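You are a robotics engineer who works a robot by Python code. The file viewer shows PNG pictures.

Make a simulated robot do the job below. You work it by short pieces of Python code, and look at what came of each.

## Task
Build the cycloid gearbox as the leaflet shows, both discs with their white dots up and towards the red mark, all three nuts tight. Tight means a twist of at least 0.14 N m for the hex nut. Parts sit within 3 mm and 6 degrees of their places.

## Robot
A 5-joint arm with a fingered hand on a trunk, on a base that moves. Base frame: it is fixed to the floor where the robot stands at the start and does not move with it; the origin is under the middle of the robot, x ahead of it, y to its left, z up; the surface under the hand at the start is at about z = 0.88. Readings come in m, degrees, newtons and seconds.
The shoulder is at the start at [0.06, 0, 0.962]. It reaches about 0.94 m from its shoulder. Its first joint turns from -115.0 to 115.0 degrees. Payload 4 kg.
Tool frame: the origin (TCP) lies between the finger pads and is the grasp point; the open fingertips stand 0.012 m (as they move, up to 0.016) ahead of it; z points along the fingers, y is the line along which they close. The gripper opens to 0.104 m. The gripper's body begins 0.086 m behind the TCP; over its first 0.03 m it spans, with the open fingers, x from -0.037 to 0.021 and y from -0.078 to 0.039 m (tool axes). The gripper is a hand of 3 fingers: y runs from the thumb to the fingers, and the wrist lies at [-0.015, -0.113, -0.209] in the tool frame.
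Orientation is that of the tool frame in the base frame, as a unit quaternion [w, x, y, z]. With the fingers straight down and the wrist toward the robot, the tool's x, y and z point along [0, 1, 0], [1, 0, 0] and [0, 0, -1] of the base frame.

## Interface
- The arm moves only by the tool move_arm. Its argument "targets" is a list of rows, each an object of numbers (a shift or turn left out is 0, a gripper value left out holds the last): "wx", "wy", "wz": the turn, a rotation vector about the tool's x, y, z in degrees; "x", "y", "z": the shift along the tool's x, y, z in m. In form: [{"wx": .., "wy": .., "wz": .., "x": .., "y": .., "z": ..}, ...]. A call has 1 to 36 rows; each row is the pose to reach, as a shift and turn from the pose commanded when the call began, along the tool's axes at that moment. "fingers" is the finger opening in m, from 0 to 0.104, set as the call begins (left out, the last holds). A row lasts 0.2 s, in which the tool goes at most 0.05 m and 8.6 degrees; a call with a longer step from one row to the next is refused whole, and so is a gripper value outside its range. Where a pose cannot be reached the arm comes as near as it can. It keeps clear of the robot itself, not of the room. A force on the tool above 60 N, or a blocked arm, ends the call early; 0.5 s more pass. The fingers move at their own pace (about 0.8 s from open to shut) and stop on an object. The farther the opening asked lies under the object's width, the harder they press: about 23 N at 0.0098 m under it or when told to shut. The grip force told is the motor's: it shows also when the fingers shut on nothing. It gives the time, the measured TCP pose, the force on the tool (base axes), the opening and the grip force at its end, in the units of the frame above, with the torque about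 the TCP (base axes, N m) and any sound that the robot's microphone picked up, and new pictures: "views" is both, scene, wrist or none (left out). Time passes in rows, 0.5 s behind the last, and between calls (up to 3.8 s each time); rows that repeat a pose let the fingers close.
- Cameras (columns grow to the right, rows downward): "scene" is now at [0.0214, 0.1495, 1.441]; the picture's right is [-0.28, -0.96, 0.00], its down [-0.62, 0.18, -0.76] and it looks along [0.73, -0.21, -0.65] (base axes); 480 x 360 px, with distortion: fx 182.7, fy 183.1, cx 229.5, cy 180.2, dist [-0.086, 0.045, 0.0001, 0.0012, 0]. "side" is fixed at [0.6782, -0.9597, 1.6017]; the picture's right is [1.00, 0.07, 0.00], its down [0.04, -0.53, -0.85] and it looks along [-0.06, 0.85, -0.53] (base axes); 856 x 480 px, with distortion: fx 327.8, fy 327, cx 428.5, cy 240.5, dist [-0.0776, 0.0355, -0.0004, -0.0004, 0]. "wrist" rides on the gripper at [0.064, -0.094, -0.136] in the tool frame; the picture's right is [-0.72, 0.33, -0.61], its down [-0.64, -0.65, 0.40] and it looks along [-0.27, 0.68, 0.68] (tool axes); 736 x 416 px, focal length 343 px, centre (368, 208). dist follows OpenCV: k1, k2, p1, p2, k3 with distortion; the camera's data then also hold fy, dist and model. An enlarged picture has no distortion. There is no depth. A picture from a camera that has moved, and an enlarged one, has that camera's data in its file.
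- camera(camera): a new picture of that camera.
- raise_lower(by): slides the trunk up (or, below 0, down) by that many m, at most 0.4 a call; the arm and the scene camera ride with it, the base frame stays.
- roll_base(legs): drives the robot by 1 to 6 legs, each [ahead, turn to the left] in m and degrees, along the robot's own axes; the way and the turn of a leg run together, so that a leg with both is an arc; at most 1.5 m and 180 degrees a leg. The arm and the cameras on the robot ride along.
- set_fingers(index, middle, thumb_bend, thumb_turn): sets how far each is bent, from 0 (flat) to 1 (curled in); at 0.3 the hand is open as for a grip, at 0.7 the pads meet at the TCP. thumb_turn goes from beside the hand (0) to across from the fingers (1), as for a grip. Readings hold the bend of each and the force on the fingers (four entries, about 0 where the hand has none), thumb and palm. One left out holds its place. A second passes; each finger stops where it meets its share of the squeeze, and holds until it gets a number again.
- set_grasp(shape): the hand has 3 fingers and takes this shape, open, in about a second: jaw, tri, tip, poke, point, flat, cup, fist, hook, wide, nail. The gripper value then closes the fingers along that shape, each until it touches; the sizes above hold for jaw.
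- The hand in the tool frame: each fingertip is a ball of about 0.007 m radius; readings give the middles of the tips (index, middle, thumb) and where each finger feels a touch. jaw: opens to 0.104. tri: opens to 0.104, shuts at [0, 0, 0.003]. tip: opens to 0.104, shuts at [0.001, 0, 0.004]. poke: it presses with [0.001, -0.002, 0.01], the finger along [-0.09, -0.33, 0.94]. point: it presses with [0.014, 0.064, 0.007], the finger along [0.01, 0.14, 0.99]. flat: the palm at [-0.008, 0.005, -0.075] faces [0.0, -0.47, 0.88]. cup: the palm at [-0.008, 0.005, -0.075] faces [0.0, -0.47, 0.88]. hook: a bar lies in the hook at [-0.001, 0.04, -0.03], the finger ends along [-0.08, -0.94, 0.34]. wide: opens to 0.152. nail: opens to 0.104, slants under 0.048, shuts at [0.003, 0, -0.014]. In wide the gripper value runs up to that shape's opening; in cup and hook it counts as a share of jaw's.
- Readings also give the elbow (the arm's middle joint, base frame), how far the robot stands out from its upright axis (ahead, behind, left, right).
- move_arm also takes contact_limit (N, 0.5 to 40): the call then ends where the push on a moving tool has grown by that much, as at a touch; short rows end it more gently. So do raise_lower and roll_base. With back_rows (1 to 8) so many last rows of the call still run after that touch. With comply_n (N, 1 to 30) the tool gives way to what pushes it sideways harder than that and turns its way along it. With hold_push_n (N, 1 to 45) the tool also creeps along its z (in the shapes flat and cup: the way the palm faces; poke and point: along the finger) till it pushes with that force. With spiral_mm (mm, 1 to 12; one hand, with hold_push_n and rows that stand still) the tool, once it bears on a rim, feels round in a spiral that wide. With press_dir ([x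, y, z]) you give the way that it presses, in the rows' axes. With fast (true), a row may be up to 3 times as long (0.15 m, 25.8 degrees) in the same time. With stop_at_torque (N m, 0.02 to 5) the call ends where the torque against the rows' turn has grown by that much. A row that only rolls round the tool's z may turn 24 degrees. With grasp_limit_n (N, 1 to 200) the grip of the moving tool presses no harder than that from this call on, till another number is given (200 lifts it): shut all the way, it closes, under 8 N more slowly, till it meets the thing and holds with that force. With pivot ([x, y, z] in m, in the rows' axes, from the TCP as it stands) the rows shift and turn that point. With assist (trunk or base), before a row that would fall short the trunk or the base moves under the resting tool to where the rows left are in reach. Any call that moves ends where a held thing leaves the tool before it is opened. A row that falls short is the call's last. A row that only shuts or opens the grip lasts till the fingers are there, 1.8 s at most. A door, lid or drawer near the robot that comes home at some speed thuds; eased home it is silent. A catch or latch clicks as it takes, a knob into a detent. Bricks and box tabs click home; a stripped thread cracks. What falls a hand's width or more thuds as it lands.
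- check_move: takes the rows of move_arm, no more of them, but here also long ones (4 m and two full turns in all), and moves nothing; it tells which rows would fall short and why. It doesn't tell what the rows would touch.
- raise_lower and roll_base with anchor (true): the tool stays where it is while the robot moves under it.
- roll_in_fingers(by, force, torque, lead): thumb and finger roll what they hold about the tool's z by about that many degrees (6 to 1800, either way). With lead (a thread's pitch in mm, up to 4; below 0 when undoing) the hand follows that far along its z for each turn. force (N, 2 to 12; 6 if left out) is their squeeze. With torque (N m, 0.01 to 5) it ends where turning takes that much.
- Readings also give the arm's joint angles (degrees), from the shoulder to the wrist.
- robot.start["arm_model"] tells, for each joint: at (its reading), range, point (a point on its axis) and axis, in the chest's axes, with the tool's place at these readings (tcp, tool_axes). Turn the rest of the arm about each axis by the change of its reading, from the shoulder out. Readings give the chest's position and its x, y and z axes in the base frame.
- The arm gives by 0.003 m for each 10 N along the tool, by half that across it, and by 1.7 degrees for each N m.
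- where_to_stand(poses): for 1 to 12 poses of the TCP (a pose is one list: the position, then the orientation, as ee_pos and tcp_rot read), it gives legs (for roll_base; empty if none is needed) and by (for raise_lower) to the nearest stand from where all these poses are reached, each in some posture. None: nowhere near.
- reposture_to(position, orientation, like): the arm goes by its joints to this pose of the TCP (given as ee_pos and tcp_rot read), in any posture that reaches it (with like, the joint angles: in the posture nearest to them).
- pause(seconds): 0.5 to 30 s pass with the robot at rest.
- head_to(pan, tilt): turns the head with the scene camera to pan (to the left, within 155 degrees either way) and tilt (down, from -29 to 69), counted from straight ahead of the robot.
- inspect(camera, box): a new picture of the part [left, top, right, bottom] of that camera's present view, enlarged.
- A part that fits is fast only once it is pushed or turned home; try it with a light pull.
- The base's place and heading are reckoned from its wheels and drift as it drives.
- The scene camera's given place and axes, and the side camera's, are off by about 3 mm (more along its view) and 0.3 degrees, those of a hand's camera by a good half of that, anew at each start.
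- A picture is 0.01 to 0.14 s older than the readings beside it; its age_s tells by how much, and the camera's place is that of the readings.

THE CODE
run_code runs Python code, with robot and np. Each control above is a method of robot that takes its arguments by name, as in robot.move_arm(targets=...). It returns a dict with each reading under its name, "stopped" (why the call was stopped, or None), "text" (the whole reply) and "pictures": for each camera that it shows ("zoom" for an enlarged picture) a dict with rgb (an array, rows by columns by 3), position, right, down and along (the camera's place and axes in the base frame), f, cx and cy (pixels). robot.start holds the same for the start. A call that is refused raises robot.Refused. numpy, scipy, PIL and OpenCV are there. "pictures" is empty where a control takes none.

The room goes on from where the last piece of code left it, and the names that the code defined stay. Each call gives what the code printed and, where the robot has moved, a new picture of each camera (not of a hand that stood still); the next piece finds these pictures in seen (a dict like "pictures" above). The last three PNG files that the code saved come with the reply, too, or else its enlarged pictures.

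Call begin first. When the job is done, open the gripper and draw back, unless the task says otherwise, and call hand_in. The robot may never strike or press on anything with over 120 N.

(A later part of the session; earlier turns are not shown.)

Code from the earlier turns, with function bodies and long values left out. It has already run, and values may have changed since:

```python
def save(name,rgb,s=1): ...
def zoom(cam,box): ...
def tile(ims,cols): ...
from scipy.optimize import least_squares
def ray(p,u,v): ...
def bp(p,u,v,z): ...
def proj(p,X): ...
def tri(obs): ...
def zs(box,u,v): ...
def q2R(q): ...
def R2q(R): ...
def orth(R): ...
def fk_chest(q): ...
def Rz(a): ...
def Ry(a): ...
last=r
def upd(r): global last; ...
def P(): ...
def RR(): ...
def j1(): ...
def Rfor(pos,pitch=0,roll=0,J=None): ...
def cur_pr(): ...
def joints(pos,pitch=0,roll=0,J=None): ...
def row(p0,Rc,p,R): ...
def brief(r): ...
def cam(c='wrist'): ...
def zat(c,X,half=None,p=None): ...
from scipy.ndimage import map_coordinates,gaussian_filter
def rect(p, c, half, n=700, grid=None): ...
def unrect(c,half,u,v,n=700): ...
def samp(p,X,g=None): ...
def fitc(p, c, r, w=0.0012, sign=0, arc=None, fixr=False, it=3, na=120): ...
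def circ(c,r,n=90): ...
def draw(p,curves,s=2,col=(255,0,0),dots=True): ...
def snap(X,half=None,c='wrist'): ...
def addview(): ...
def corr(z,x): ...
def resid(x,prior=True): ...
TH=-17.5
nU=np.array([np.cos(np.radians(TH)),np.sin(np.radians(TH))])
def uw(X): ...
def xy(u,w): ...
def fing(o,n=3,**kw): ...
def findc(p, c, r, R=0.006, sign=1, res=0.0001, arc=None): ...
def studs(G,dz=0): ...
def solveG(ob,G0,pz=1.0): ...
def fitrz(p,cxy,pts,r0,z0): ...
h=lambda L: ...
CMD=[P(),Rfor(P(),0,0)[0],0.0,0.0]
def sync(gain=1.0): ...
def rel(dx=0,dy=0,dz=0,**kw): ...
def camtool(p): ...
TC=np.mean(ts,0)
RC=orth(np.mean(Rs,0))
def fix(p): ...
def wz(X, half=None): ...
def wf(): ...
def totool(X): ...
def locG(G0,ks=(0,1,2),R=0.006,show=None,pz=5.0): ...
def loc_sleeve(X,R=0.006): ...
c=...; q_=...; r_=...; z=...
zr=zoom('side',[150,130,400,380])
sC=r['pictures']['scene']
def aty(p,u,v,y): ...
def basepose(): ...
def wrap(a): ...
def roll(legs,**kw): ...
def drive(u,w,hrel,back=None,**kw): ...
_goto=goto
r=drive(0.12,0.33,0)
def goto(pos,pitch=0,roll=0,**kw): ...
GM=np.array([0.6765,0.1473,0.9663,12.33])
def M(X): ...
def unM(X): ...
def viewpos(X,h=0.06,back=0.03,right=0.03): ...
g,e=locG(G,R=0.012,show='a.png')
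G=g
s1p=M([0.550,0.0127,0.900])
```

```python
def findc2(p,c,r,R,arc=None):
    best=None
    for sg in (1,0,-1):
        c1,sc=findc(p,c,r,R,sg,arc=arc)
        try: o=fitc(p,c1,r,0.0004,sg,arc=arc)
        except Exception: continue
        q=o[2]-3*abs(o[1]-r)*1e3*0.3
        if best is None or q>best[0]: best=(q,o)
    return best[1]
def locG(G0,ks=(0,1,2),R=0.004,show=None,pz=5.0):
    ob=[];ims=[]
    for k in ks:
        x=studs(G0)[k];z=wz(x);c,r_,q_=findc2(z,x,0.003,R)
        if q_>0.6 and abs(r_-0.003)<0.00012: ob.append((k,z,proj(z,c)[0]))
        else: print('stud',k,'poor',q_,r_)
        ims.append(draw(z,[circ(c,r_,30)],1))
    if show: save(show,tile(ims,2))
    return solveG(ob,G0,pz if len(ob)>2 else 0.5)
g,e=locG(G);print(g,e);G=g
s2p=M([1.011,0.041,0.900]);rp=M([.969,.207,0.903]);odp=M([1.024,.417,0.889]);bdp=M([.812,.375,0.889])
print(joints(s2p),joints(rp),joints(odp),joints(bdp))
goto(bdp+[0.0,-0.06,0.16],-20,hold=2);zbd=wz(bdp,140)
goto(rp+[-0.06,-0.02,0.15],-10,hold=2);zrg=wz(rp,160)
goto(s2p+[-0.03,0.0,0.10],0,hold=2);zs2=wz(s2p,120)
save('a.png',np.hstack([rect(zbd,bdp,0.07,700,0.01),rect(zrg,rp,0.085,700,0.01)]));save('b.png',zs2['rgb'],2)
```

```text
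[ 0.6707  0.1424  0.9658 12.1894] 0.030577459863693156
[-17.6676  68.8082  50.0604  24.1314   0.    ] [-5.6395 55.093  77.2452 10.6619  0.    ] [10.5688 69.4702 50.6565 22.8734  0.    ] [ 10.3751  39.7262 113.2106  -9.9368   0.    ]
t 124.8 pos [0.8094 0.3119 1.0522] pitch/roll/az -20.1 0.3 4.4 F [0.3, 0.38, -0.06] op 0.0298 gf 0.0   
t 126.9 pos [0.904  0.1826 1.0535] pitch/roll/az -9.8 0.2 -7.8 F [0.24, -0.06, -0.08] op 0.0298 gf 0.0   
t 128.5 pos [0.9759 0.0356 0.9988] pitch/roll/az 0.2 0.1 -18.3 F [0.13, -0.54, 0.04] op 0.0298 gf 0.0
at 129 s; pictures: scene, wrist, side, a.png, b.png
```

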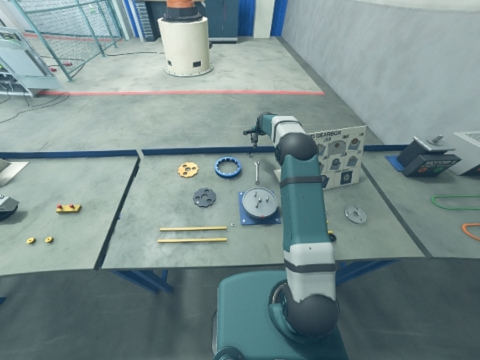

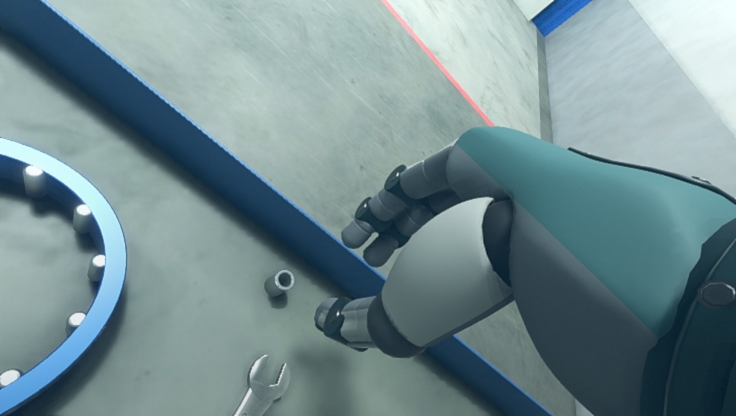

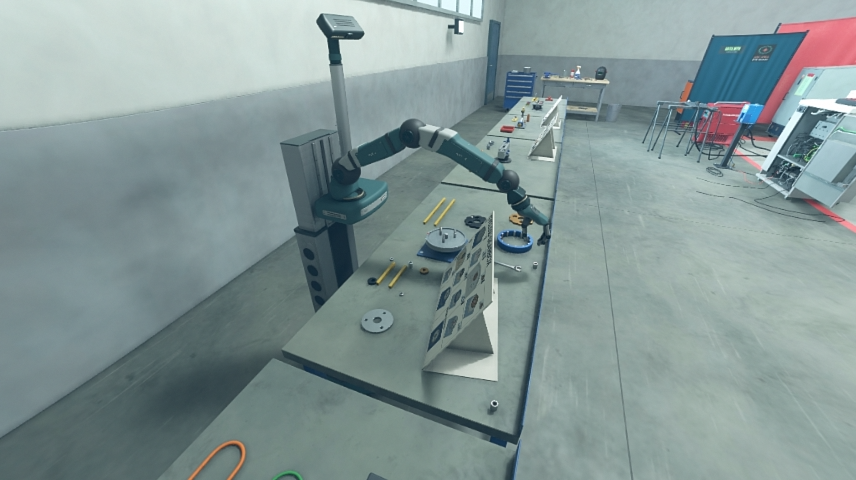

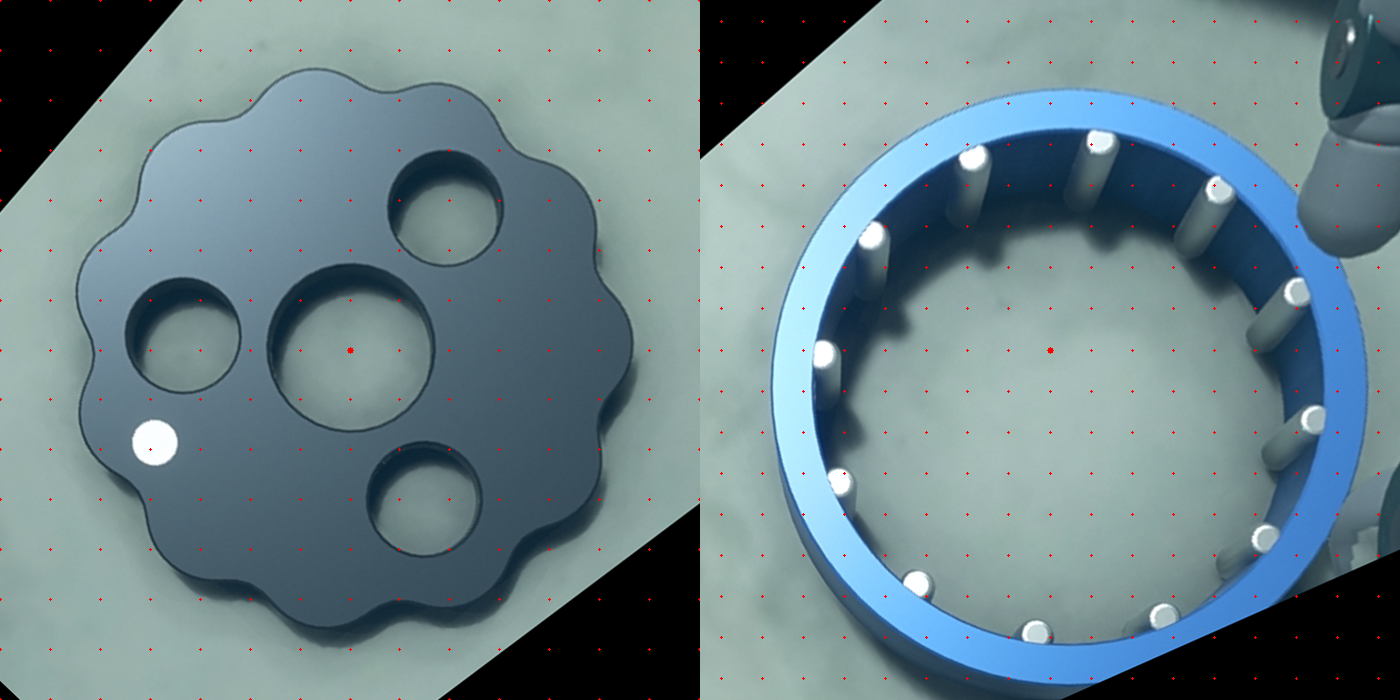

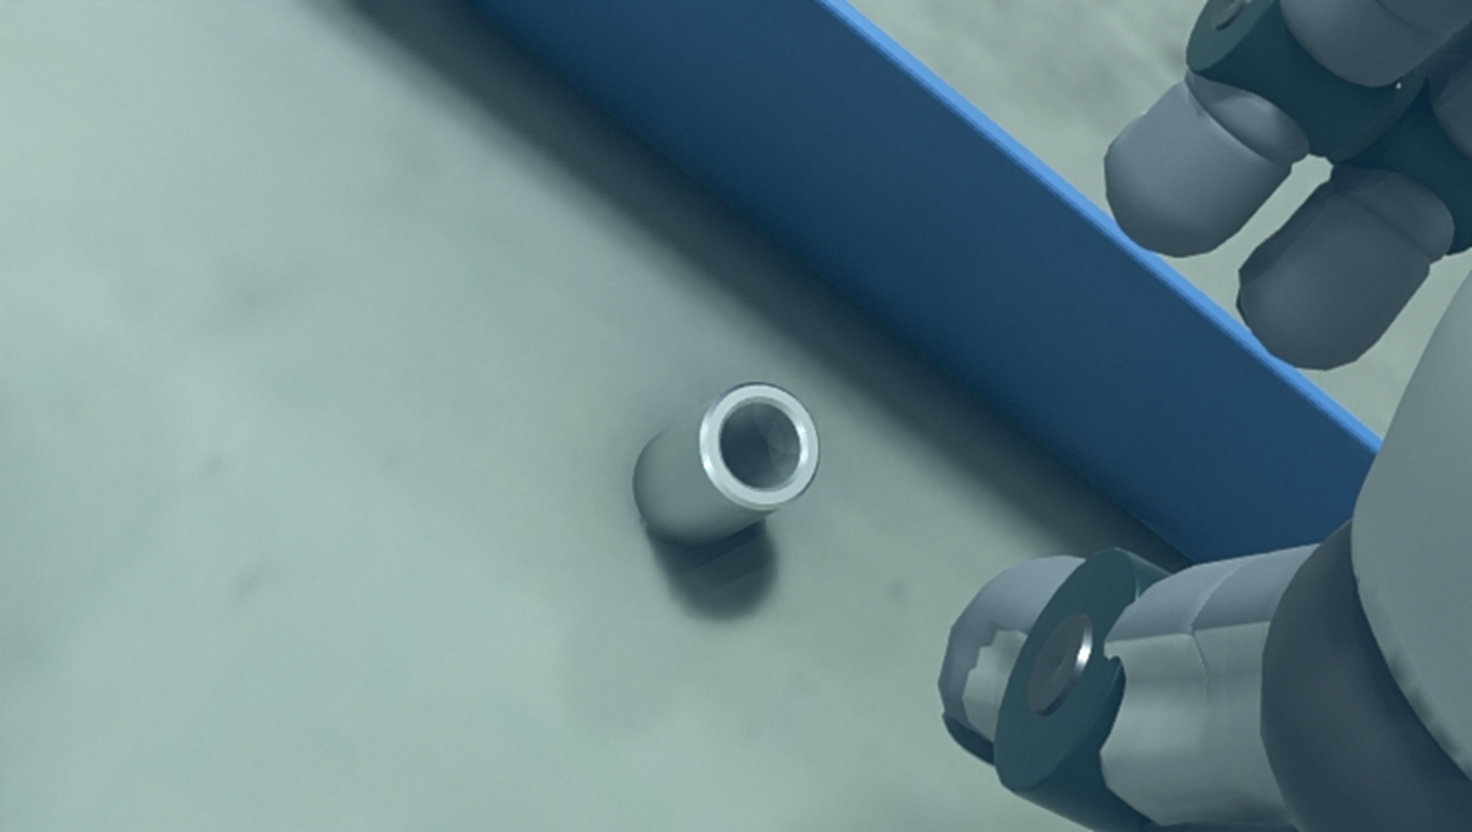

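```python
c,r_,q_,z=loc_sleeve(s2p,0.008);print(c,r_,q_,uw(c))
a=uw(bp(zs2,480/2,15/2,0.879));b=uw(bp(zs2,1190/2,555/2,0.879));print(a,b)
d=ray(zs2,1000/2,155/2);o=zs2['position'];t=((a[0]+b[0])/2-uw(o)[0])/(d[:2]@nU);print('lip top',o+t*d)
s2p=c
goto([c[0]-0.004,c[1]+0.001,0.95],0,hold=2,fingers=0.028)
c,r_,q_,z=loc_sleeve(s2p);print(c,r_,q_,uw(c))
save('a.png',zat('side',P(),72)['rgb'])
```

```text
[1.0024 0.0315 0.9   ] 0.005379346502508432 0.8 [0.9465 0.3315]
[0.9837 0.3896] [0.9836 0.2601]
lip top [1.0377 0.02   0.9268]
t 129.5 pos [0.9986 0.0328 0.9505] pitch/roll/az 0.1 0.2 -18.0 F [0.29, -0.31, -0.27] op 0.0285 gf 0.0   
[1.0033 0.0327 0.9   ] 0.0053507727301538004 0.95 [0.9471 0.3329]
at 129 s; pictures: scene, wrist, side, a.png
```

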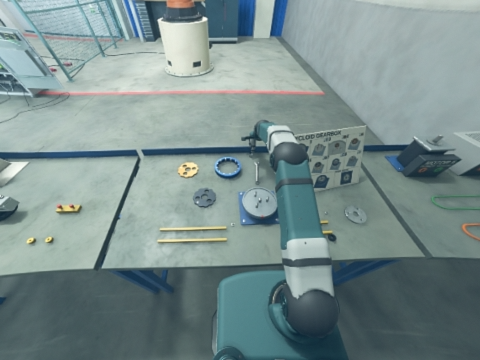

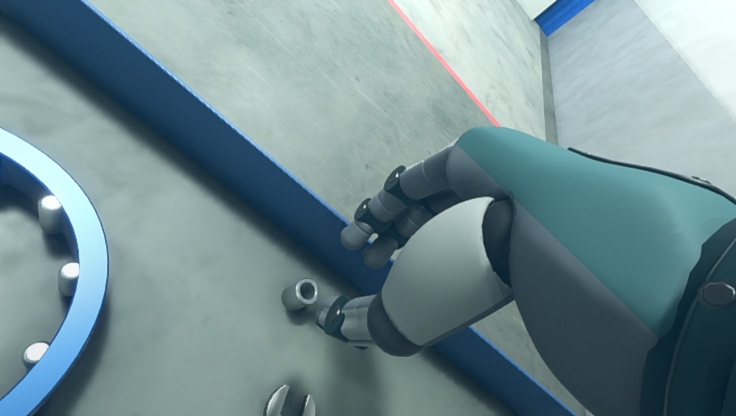

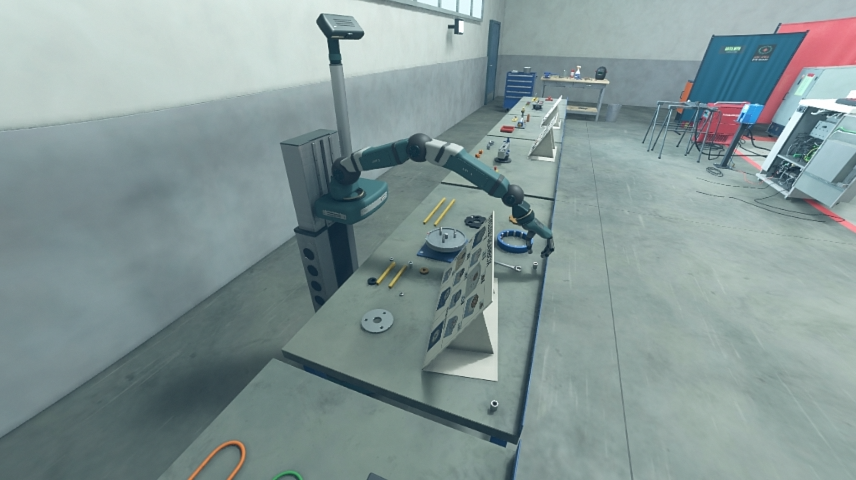

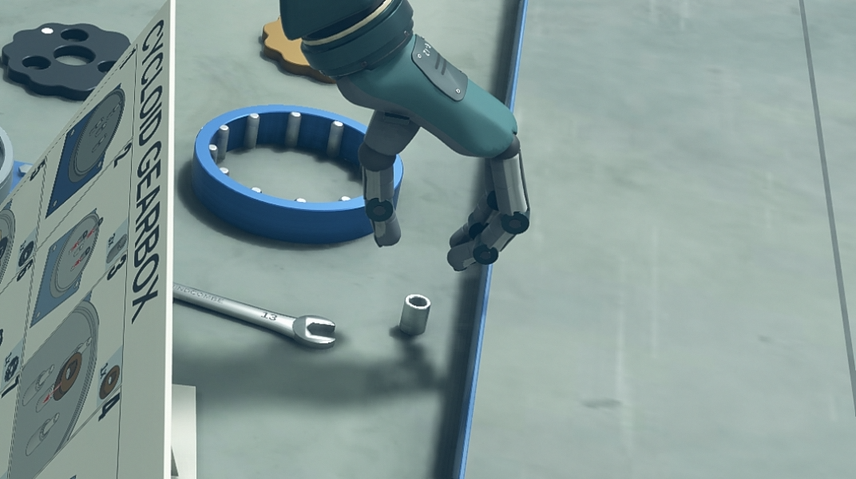

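```python
s2p=c
goto([c[0]-0.02,c[1]+0.006,0.99],0)
upd(robot.set_grasp(shape='tip'));fing(0.028,5)
R_,az=Rfor(s2p);ey=R_[:,1];ex=R_[:,0]
goto(s2p-0.003*ey+[0,0,0.04],14,hold=2)
def tipsW(): return [CMD[0]+CMD[1]@np.array(t) for t in last['fingertips']]
def sph(p,c,r=0.007):
    d=c-p['position'];d/=np.linalg.norm(d);a=np.cross(d,[0,0,1]);a/=np.linalg.norm(a);b=np.cross(d,a);t=np.linspace(0,2*np.pi,40)
    return c+r*(np.outer(np.cos(t),a)+np.outer(np.sin(t),b))
z=wz(CMD[0]+[0,0,-0.01],90);save('a.png',draw(z,[sph(z,t) for t in tipsW()]))
c,r_,q_,z=loc_sleeve(s2p);print(c,r_,q_,uw(c),last['fingertips'])
save('b.png',zat('side',P(),72)['rgb'])
```

```text
t 130.3 pos [0.9834 0.0384 0.99  ] pitch/roll/az -0.1 -0.1 -18.0 F [-0.3, -0.6, 0.4] op 0.0285 gf 0.1   
t 134.7 pos [1.0008 0.0332 0.9398] pitch/roll/az 14.2 -0.1 -17.9 F [-0.09, -0.15, -0.11] op 0.0277 gf 0.1   
[1.0029 0.0325 0.9   ] 0.005371331622512617 0.7916666666666666 [0.9468 0.3326] [[0.0009, 0.0219, 0.0037], [-0.0093, -0.0038, -0.0467], [0.0003, -0.0218, 0.0024]]
at 135 s; pictures: scene, wrist, side, a.png, b.png
```

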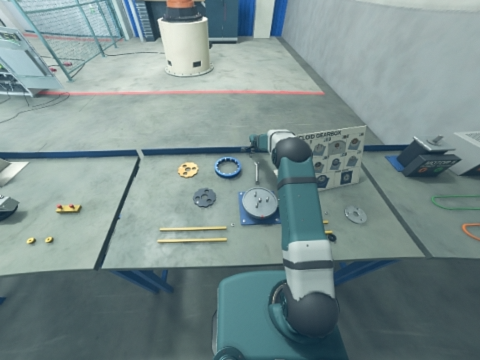

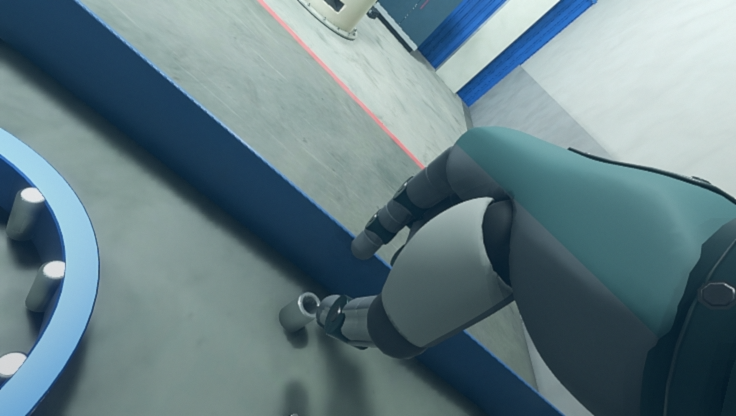

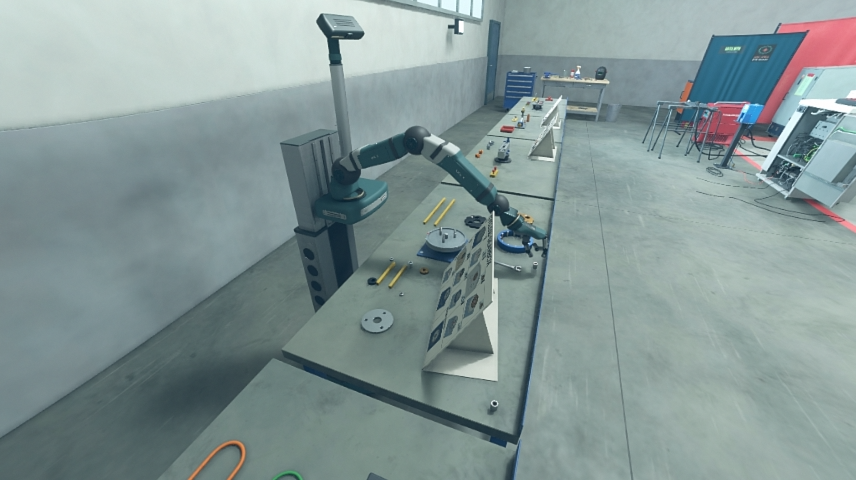

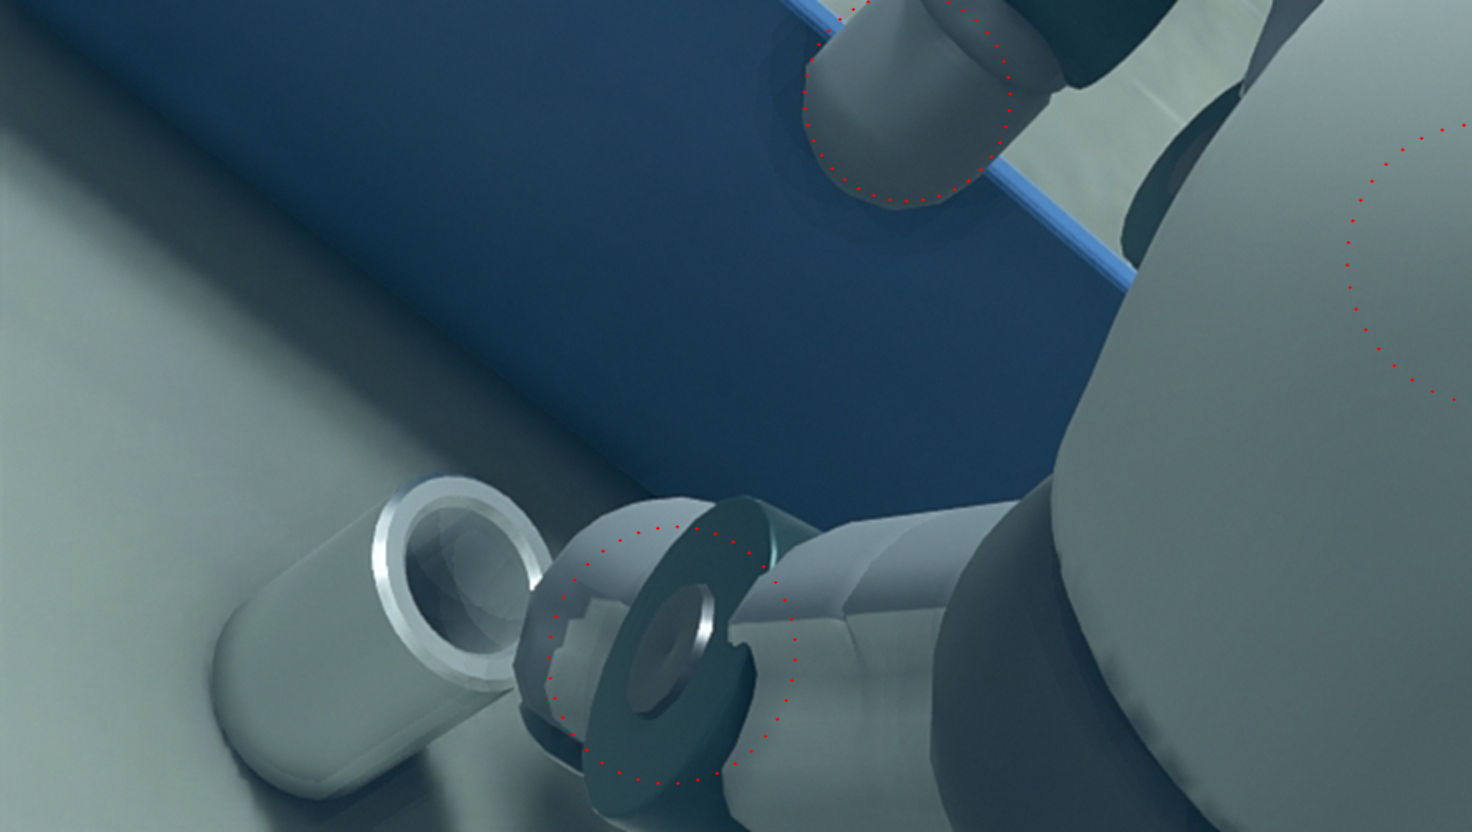

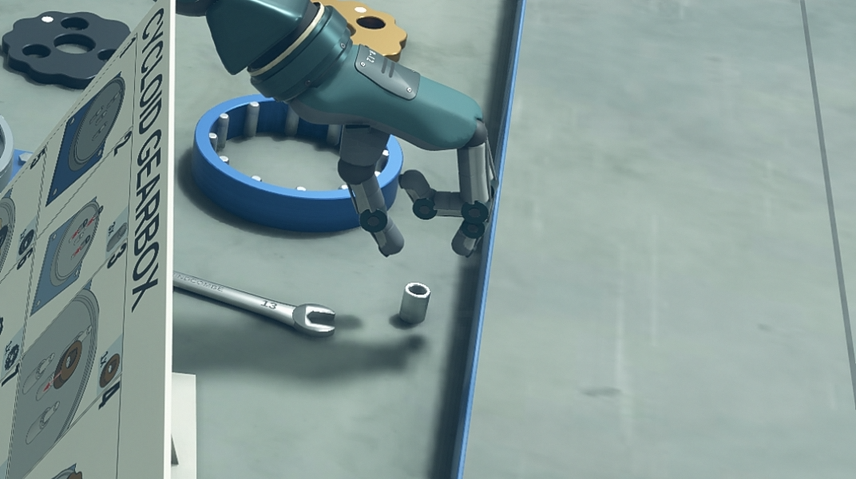

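```python
s2p=c+0.0004*ey
tg=np.array([s2p[0],s2p[1],0.8985])-0.002*ey
goto(tg+[0,0,0.025],11,hold=1)
r=goto(tg,11,step=0.004,contact_limit=2.5,hold=2);print(r['finger forces'],r.get('touch'))
z=wz(CMD[0],90);save('a.png',draw(z,[sph(z,t) for t in tipsW()]))
save('b.png',zat('side',P(),72)['rgb'])
```

```text
t 135.6 pos [1.0025 0.0334 0.9236] pitch/roll/az 11.1 -0.0 -17.9 F [0.0, -0.2, 0.5] op 0.0277 gf 0.0   
t 137.5 pos [1.0024 0.033  0.8999] pitch/roll/az 11.1 -0.0 -17.9 F [0.22, -0.17, 0.3] op 0.0277 gf 0.1   
[0.0, 0.1, 0.1, 0.0, 0.1, 0.1] None
at 138 s; pictures: scene, wrist, side, a.png, b.png
```

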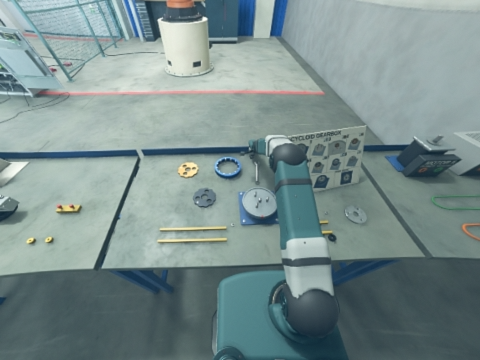

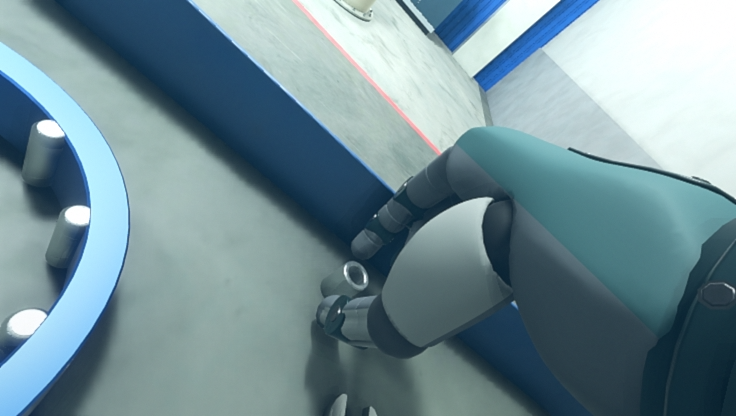

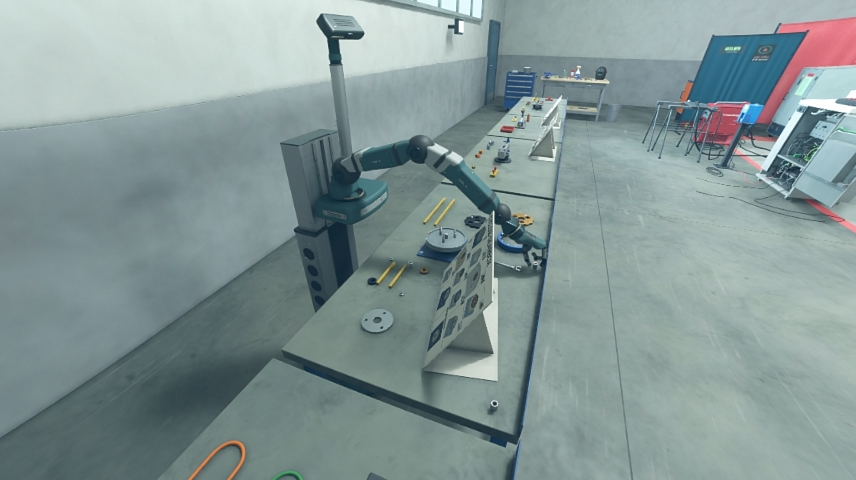

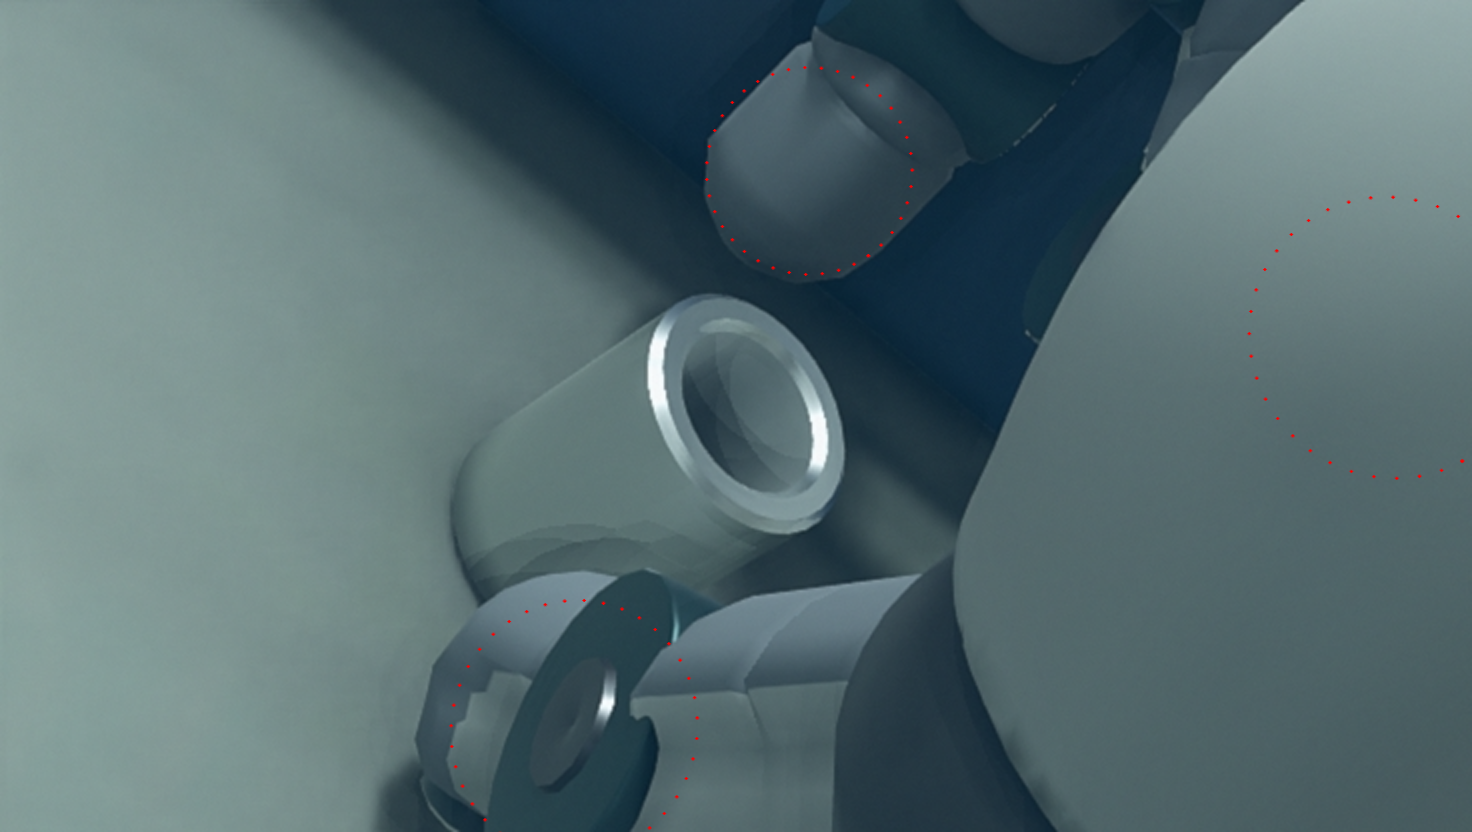

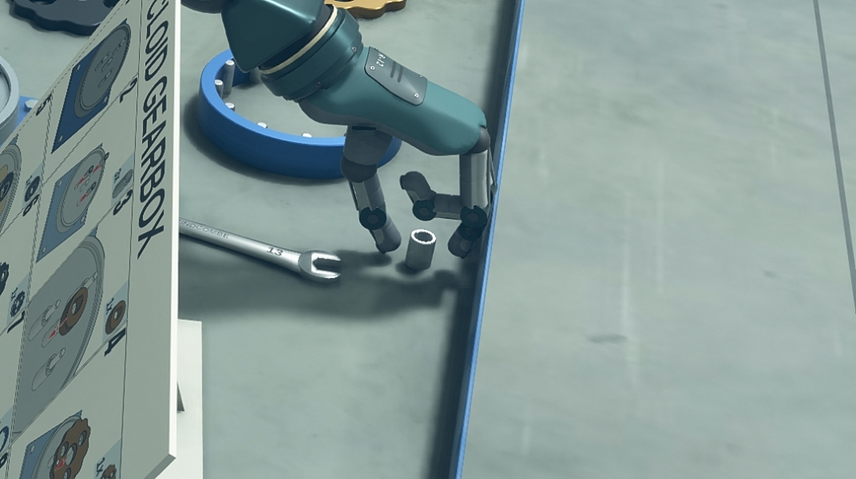

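```python
c,r_,q_,z=loc_sleeve(s2p);print(c,r_,q_,totool(c))
r=goto([c[0],c[1],0.897],9,step=0.002,contact_limit=2.5,hold=2);print(r['finger forces'],r.get('touch'))
r=fing(0.0,8,grasp_limit_n=5);brief(r);print(r['finger forces'],r.get('touch'),r['fingertips'])
z=wz(CMD[0],90);save('a.png',draw(z,[sph(z,t) for t in tipsW()]))
save('b.png',zat('side',P(),72)['rgb'])
```

```text
[1.001  0.0334 0.9   ] 0.005287106222195549 0.8833333333333333 [ 0.0002 -0.0002 -0.0016]
t 138.3 pos [1.0013 0.0336 0.8984] pitch/roll/az 8.7 -0.1 -17.9 F [-0.09, 0.14, 0.08] op 0.0274 gf 0.1   
[0.1, 0.0, 0.0, 0.0, 0.0, 0.0] None
t 140.7 pos [1.0013 0.0335 0.8983] pitch/roll/az 8.7 -0.1 -17.9 F [0.14, 0.03, 0.16] op 0.0075 gf 5.0   
[6.2, 0.1, 0.0, 0.1, 6.0, 0.0] [[-0.0001, 0.0069, 0.0046], None, [0.0, -0.0084, 0.0045]] [[-0.0001, 0.0112, 0.0051], [-0.0092, -0.0021, -0.0564], [0.0001, -0.0147, 0.0034]]
at 141 s; pictures: scene, wrist, side, a.png, b.png
```

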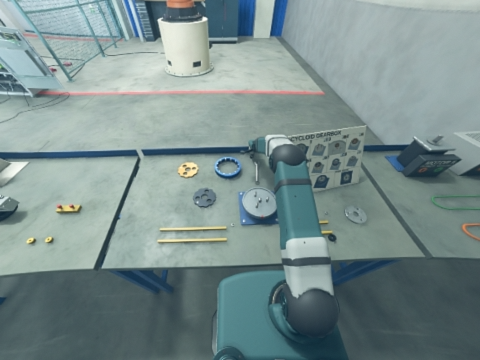

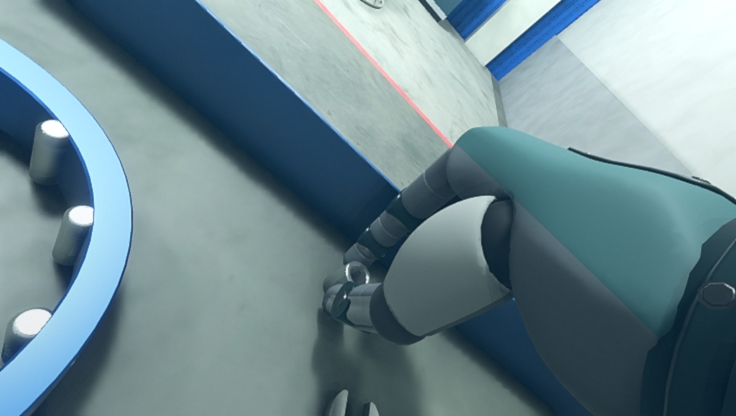

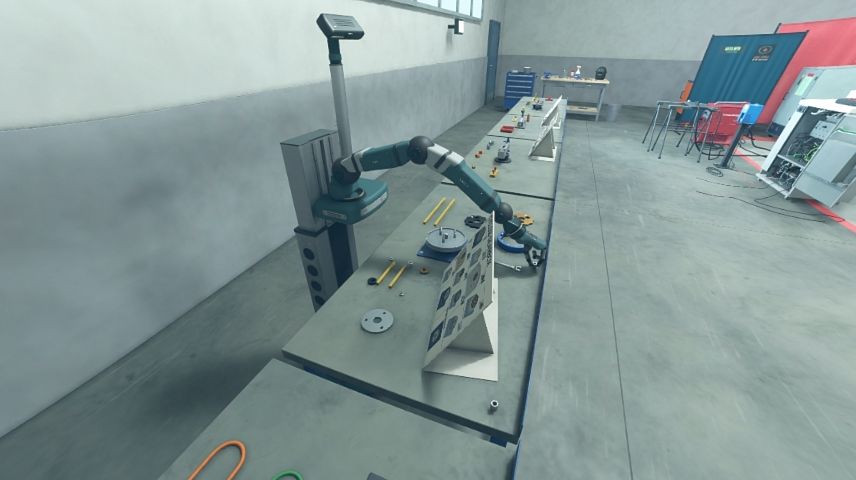

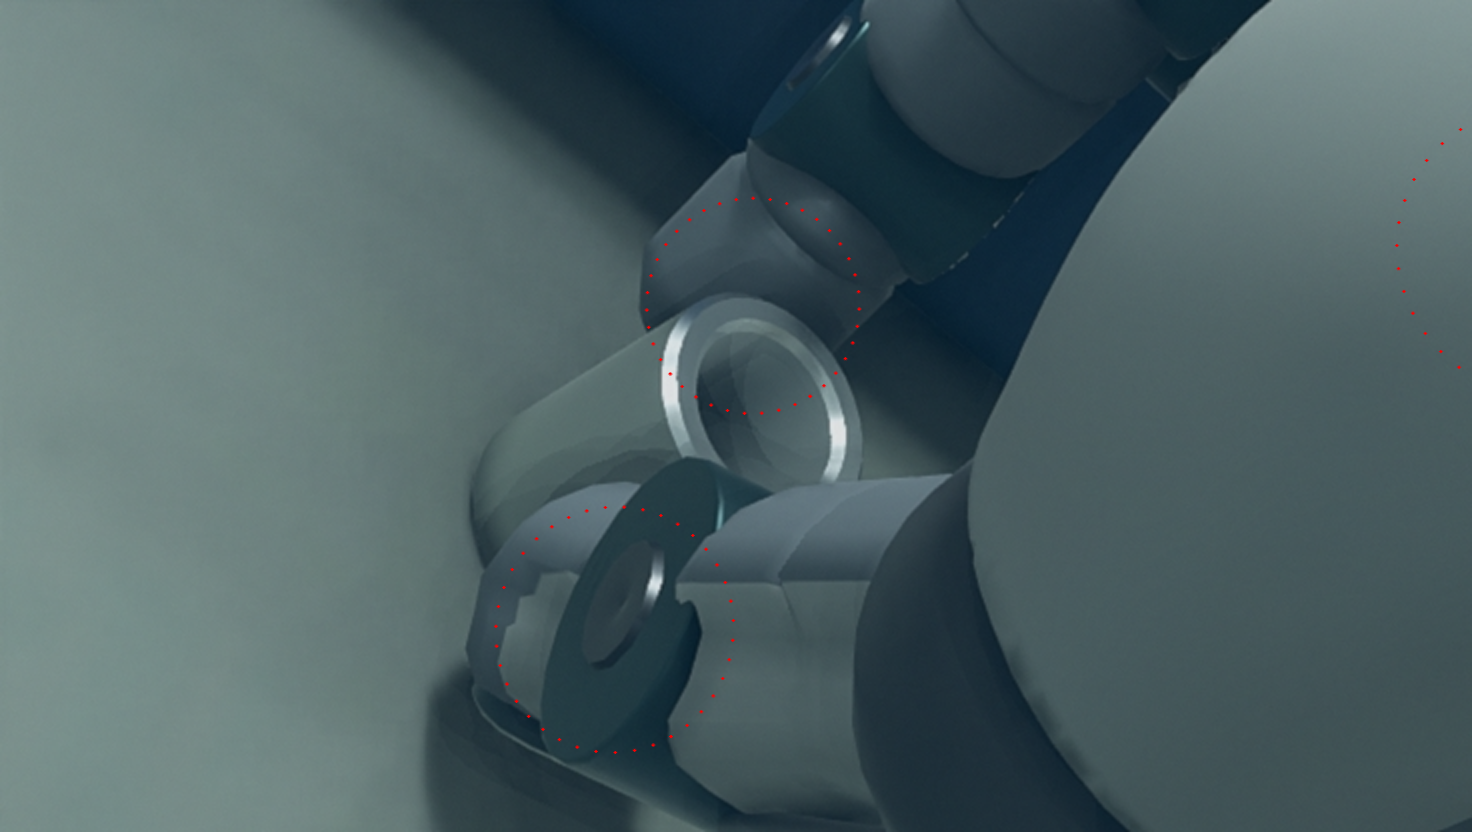

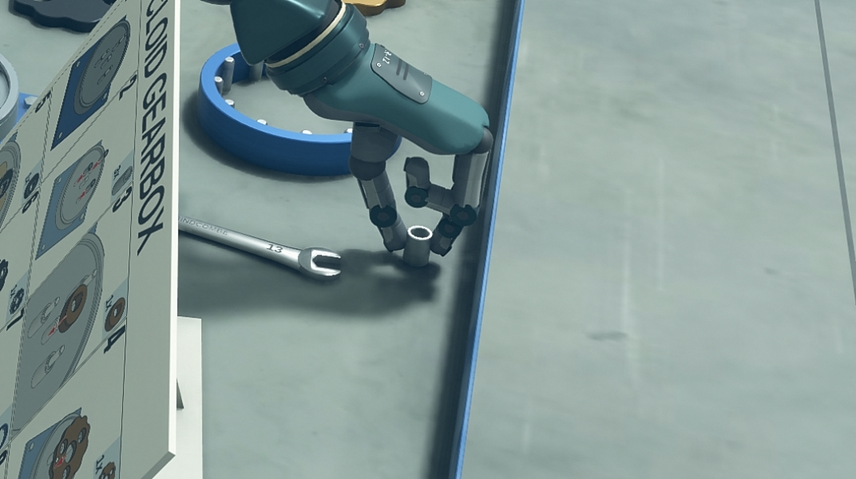

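```python
goto(CMD[0]+[0,0,0.015]-0.004*ey,9,step=0.005)
r=goto(CMD[0]+[0,0,0.09]-0.03*ey,9,step=0.015,hold=2);print(r['finger forces'],r.get('touch'),r['fingertips'])
def tz(X,half=None):
    # enlarged picture in the tool frame
    p=dict(f=343.1,cx=368.,cy=208.,rgb=np.zeros((416,736,3),np.uint8),position=TC,right=RC[:,0],down=RC[:,1],along=RC[:,2])
    z=dict(zat('wrist',np.array(X,float),half,p));z['position']=TC;z['right'],z['down'],z['along']=RC.T;return z
def frame(a):
    a=np.array(a,float);a/=np.linalg.norm(a);e1=np.cross([0,1,0],a);e1/=np.linalg.norm(e1);return e1,np.cross(a,e1),a
def c3(c,a,r,t0=0,t1=360,n=60):
    e1,e2,a=frame(a);t=np.radians(np.linspace(t0,t1,n));return np.array(c)+r*(np.outer(np.cos(t),e1)+np.outer(np.sin(t),e2))
def cyl(p,top,a,r,L,ch=0.0006):
    e1,e2,a=frame(a);top=np.array(top);v=p['position']-top;vv=v-(v@a)*a;d=np.linalg.norm(vv);t=np.degrees(np.arctan2(vv@e2,vv@e1));h=np.degrees(np.arccos(r/d))
    s=np.linspace(ch,L-ch,20)[:,None]
    side=[top+s*a+r*(np.cos(np.radians(q))*e1+np.sin(np.radians(q))*e2) for q in (t-h,t+h)]
    return side+[c3(top+(L-ch)*a,a,r,t-h,t+h,30),c3(top+ch*a,a,r)]
z=tz([0,0,0.005]);up=CMD[1].T@[0,0,-1]
ims=[draw(z,cyl(z,np.array([0,-0.00075,0.0045])-0.006*np.array(a),a,0.008,0.0205),1) for a in ([0,0,1],up)]
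save('a.png',np.vstack(ims),1.5);save('b.png',zat('side',P(),72)['rgb'])
```

```text
t 141.9 pos [0.9967 0.0346 0.9125] pitch/roll/az 8.7 -0.0 -17.9 F [0.1, -0.2, -0.2] op 0.0073 gf 5.1   
t 143.8 pos [0.9697 0.0436 1.0013] pitch/roll/az 8.7 0.0 -17.9 F [-0.5, 0.3, -0.11] op 0.0073 gf 5.2   
[5.9, 0.1, 0.0, 0.0, 6.0, 0.1] [[0.0009, 0.0058, 0.0041], None, [-0.0002, -0.0094, 0.0042]] [[-0.0001, 0.0112, 0.0051], [-0.0092, -0.0021, -0.0564], [0.0001, -0.0147, 0.0034]]
at 144 s; pictures: scene, wrist, side, a.png, b.png
```

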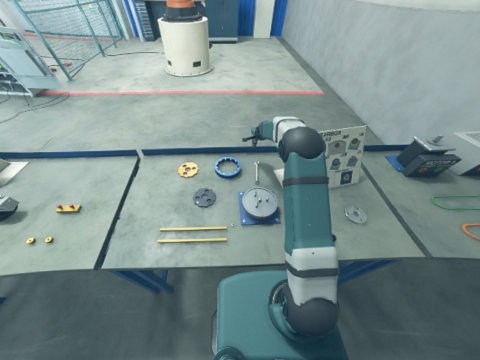

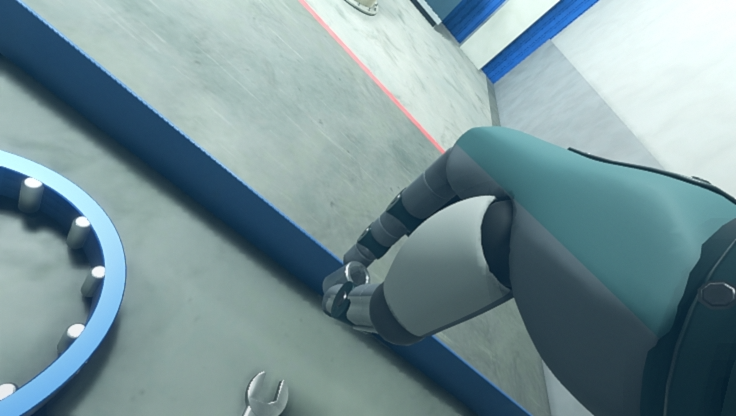

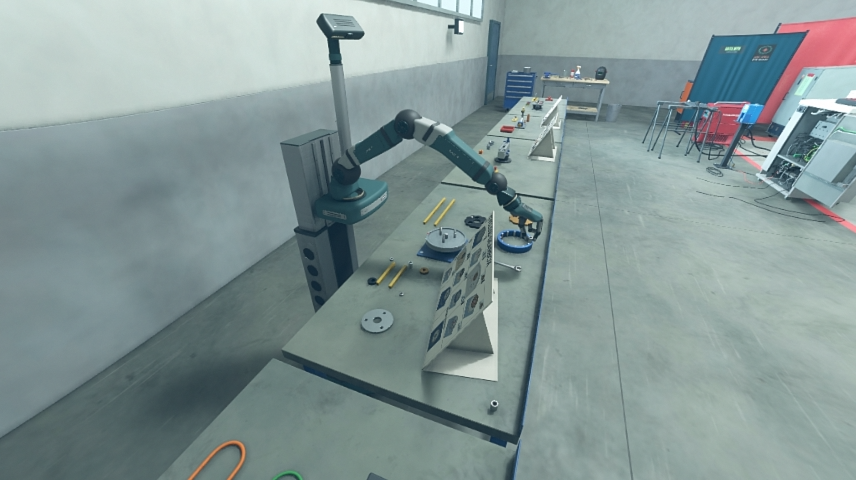

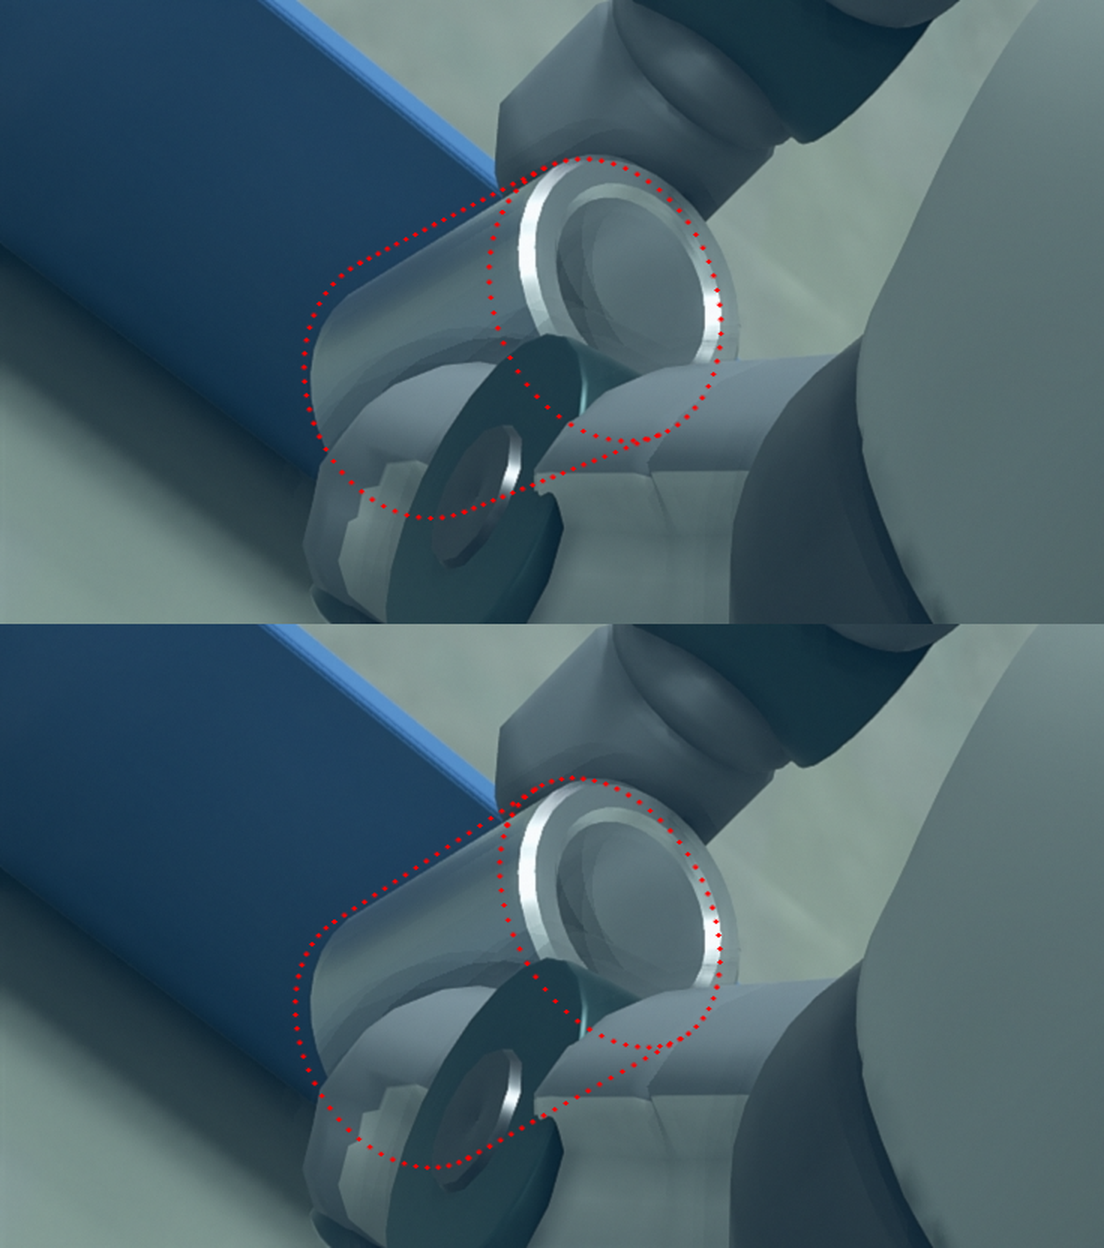

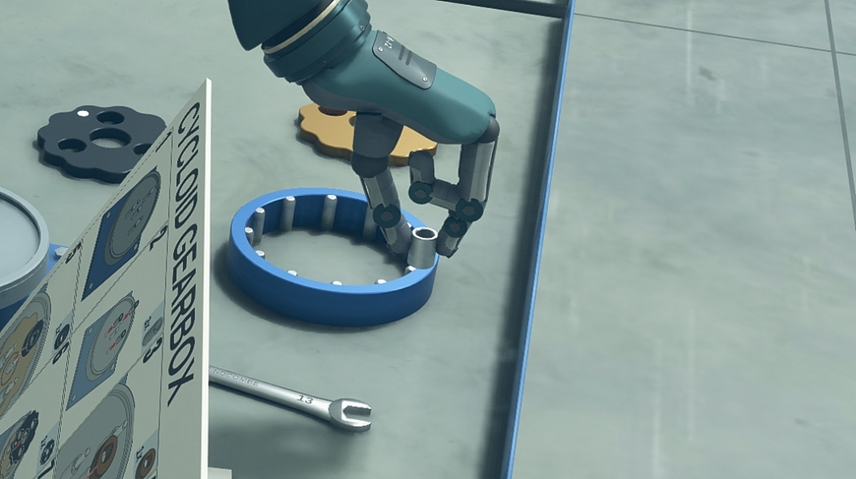

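```python
def fitmodel(pics,fn,x0,sig,ws=(16,10,6,4,3),sgm=1.0,minG=1.5,show=None,xprior=None,s=1.5,mask=None):
    # fn(x,p) -> list of polylines (N x 3); edges are searched along the picture normals
    x=np.array(x0,float);sig=np.array(sig,float);xp=x.copy() if xprior is None else np.array(xprior,float)
    gs=[gaussian_filter(p['rgb'].astype(float),(sgm,sgm,0)) for p in pics]
    for w in ws:
        T=[]
        for ip,(p,g) in enumerate(zip(pics,gs)):
            H,W=g.shape[:2];U=[];N=[]
            for C in fn(x,p):
                uv=proj(p,C);t=np.gradient(uv,axis=0);t/=np.linalg.norm(t,axis=1)[:,None]+1e-12;U.append(uv);N.append(np.stack([-t[:,1],t[:,0]],1))
            U=np.vstack(U);N=np.vstack(N);ds=np.arange(-w-0.5,w+0.51,0.25);Q=U[:,None]+ds[None,:,None]*N[:,None]-0.5
            I=np.stack([map_coordinates(g[...,k],[Q[...,1],Q[...,0]],order=1,mode='nearest') for k in range(3)],-1)
            Gm=np.linalg.norm(gaussian_filter(np.gradient(I,axis=1),(0,1.5,0)),axis=2)*4
            pk=np.zeros_like(Gm,bool);pk[:,1:-1]=(Gm[:,1:-1]>=Gm[:,:-2])&(Gm[:,1:-1]>Gm[:,2:])
            sc=np.where(pk,np.minimum(Gm,4*minG+0.05*Gm)*np.exp(-(ds/(0.9*w))**2),0);j=sc.argmax(1);i=np.arange(len(U))
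            ok=pk[i,j]&(Gm[i,j]>minG)&(U[:,0]>4)&(U[:,0]<W-4)&(U[:,1]>4)&(U[:,1]<H-4)
            if mask is not None: ok&=mask(ip,U)
            T.append((U+ds[j][:,None]*N,N,ok))
        def f(y):
            o=[]
            for p,(E,N,ok) in zip(pics,T):
                U=proj(p,np.vstack(fn(y,p)));d=((U-E)*N).sum(1)[ok];c=max(w/5,0.7);o.append(np.sign(d)*np.sqrt(np.log1p((d/c)**2))*c)
            return np.concatenate(o+[(y-xp)/sig*2])
        sol=least_squares(f,x,x_scale=sig,diff_step=None);x=sol.x
    d=np.abs(sol.fun[:-len(x)]);q=(d<0.8).sum()/sum(len(t[2]) for t in T)
    if show: save(show,np.vstack([draw(p,fn(x,p),s) for p in pics]))
    return x,q
SL=0.0205
def slv(x,p):
    a=np.array([x[3],x[4],1.]);a/=np.linalg.norm(a);top=x[:3];cs=cyl(p,top,a,0.008,x[5])
    return cs[:3]+[cs[3],c3(top+0.0006*a,a,0.0053),c3(top,a,0.0059)]
def thumbmask(p):
    def m(ip,U):
        # drop what lies behind the thumb
        u=(U[:,0]-p['cx'])/p['f'];v=(U[:,1]-p['cy'])/p['f'];return v<VT(u)
    return m
poly=np.array([(315,455),(400,372),(500,362),(545,335),(625,370),(860,345)])/1.5
pu=(poly[:,0]-z['cx'])/z['f'];pv=(poly[:,1]-z['cy'])/z['f']
VT=lambda u:np.interp(u,pu,pv)-0.002
x,q=fitmodel([z],slv,[-0.0005,-0.001,-0.003,up[0],up[1],0.0205],[.001,.001,.001,.1,.1,.0005],ws=(10,6,4,3,3),show='a.png',mask=thumbmask(z),s=2);print(x,q,up)
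```

```text
[-0.0008 -0.0006 -0.0024  0.0493 -0.1701  0.0196] 0.316 [-0.     -0.1549  0.9879]
at 144 s; pictures: a.png
```

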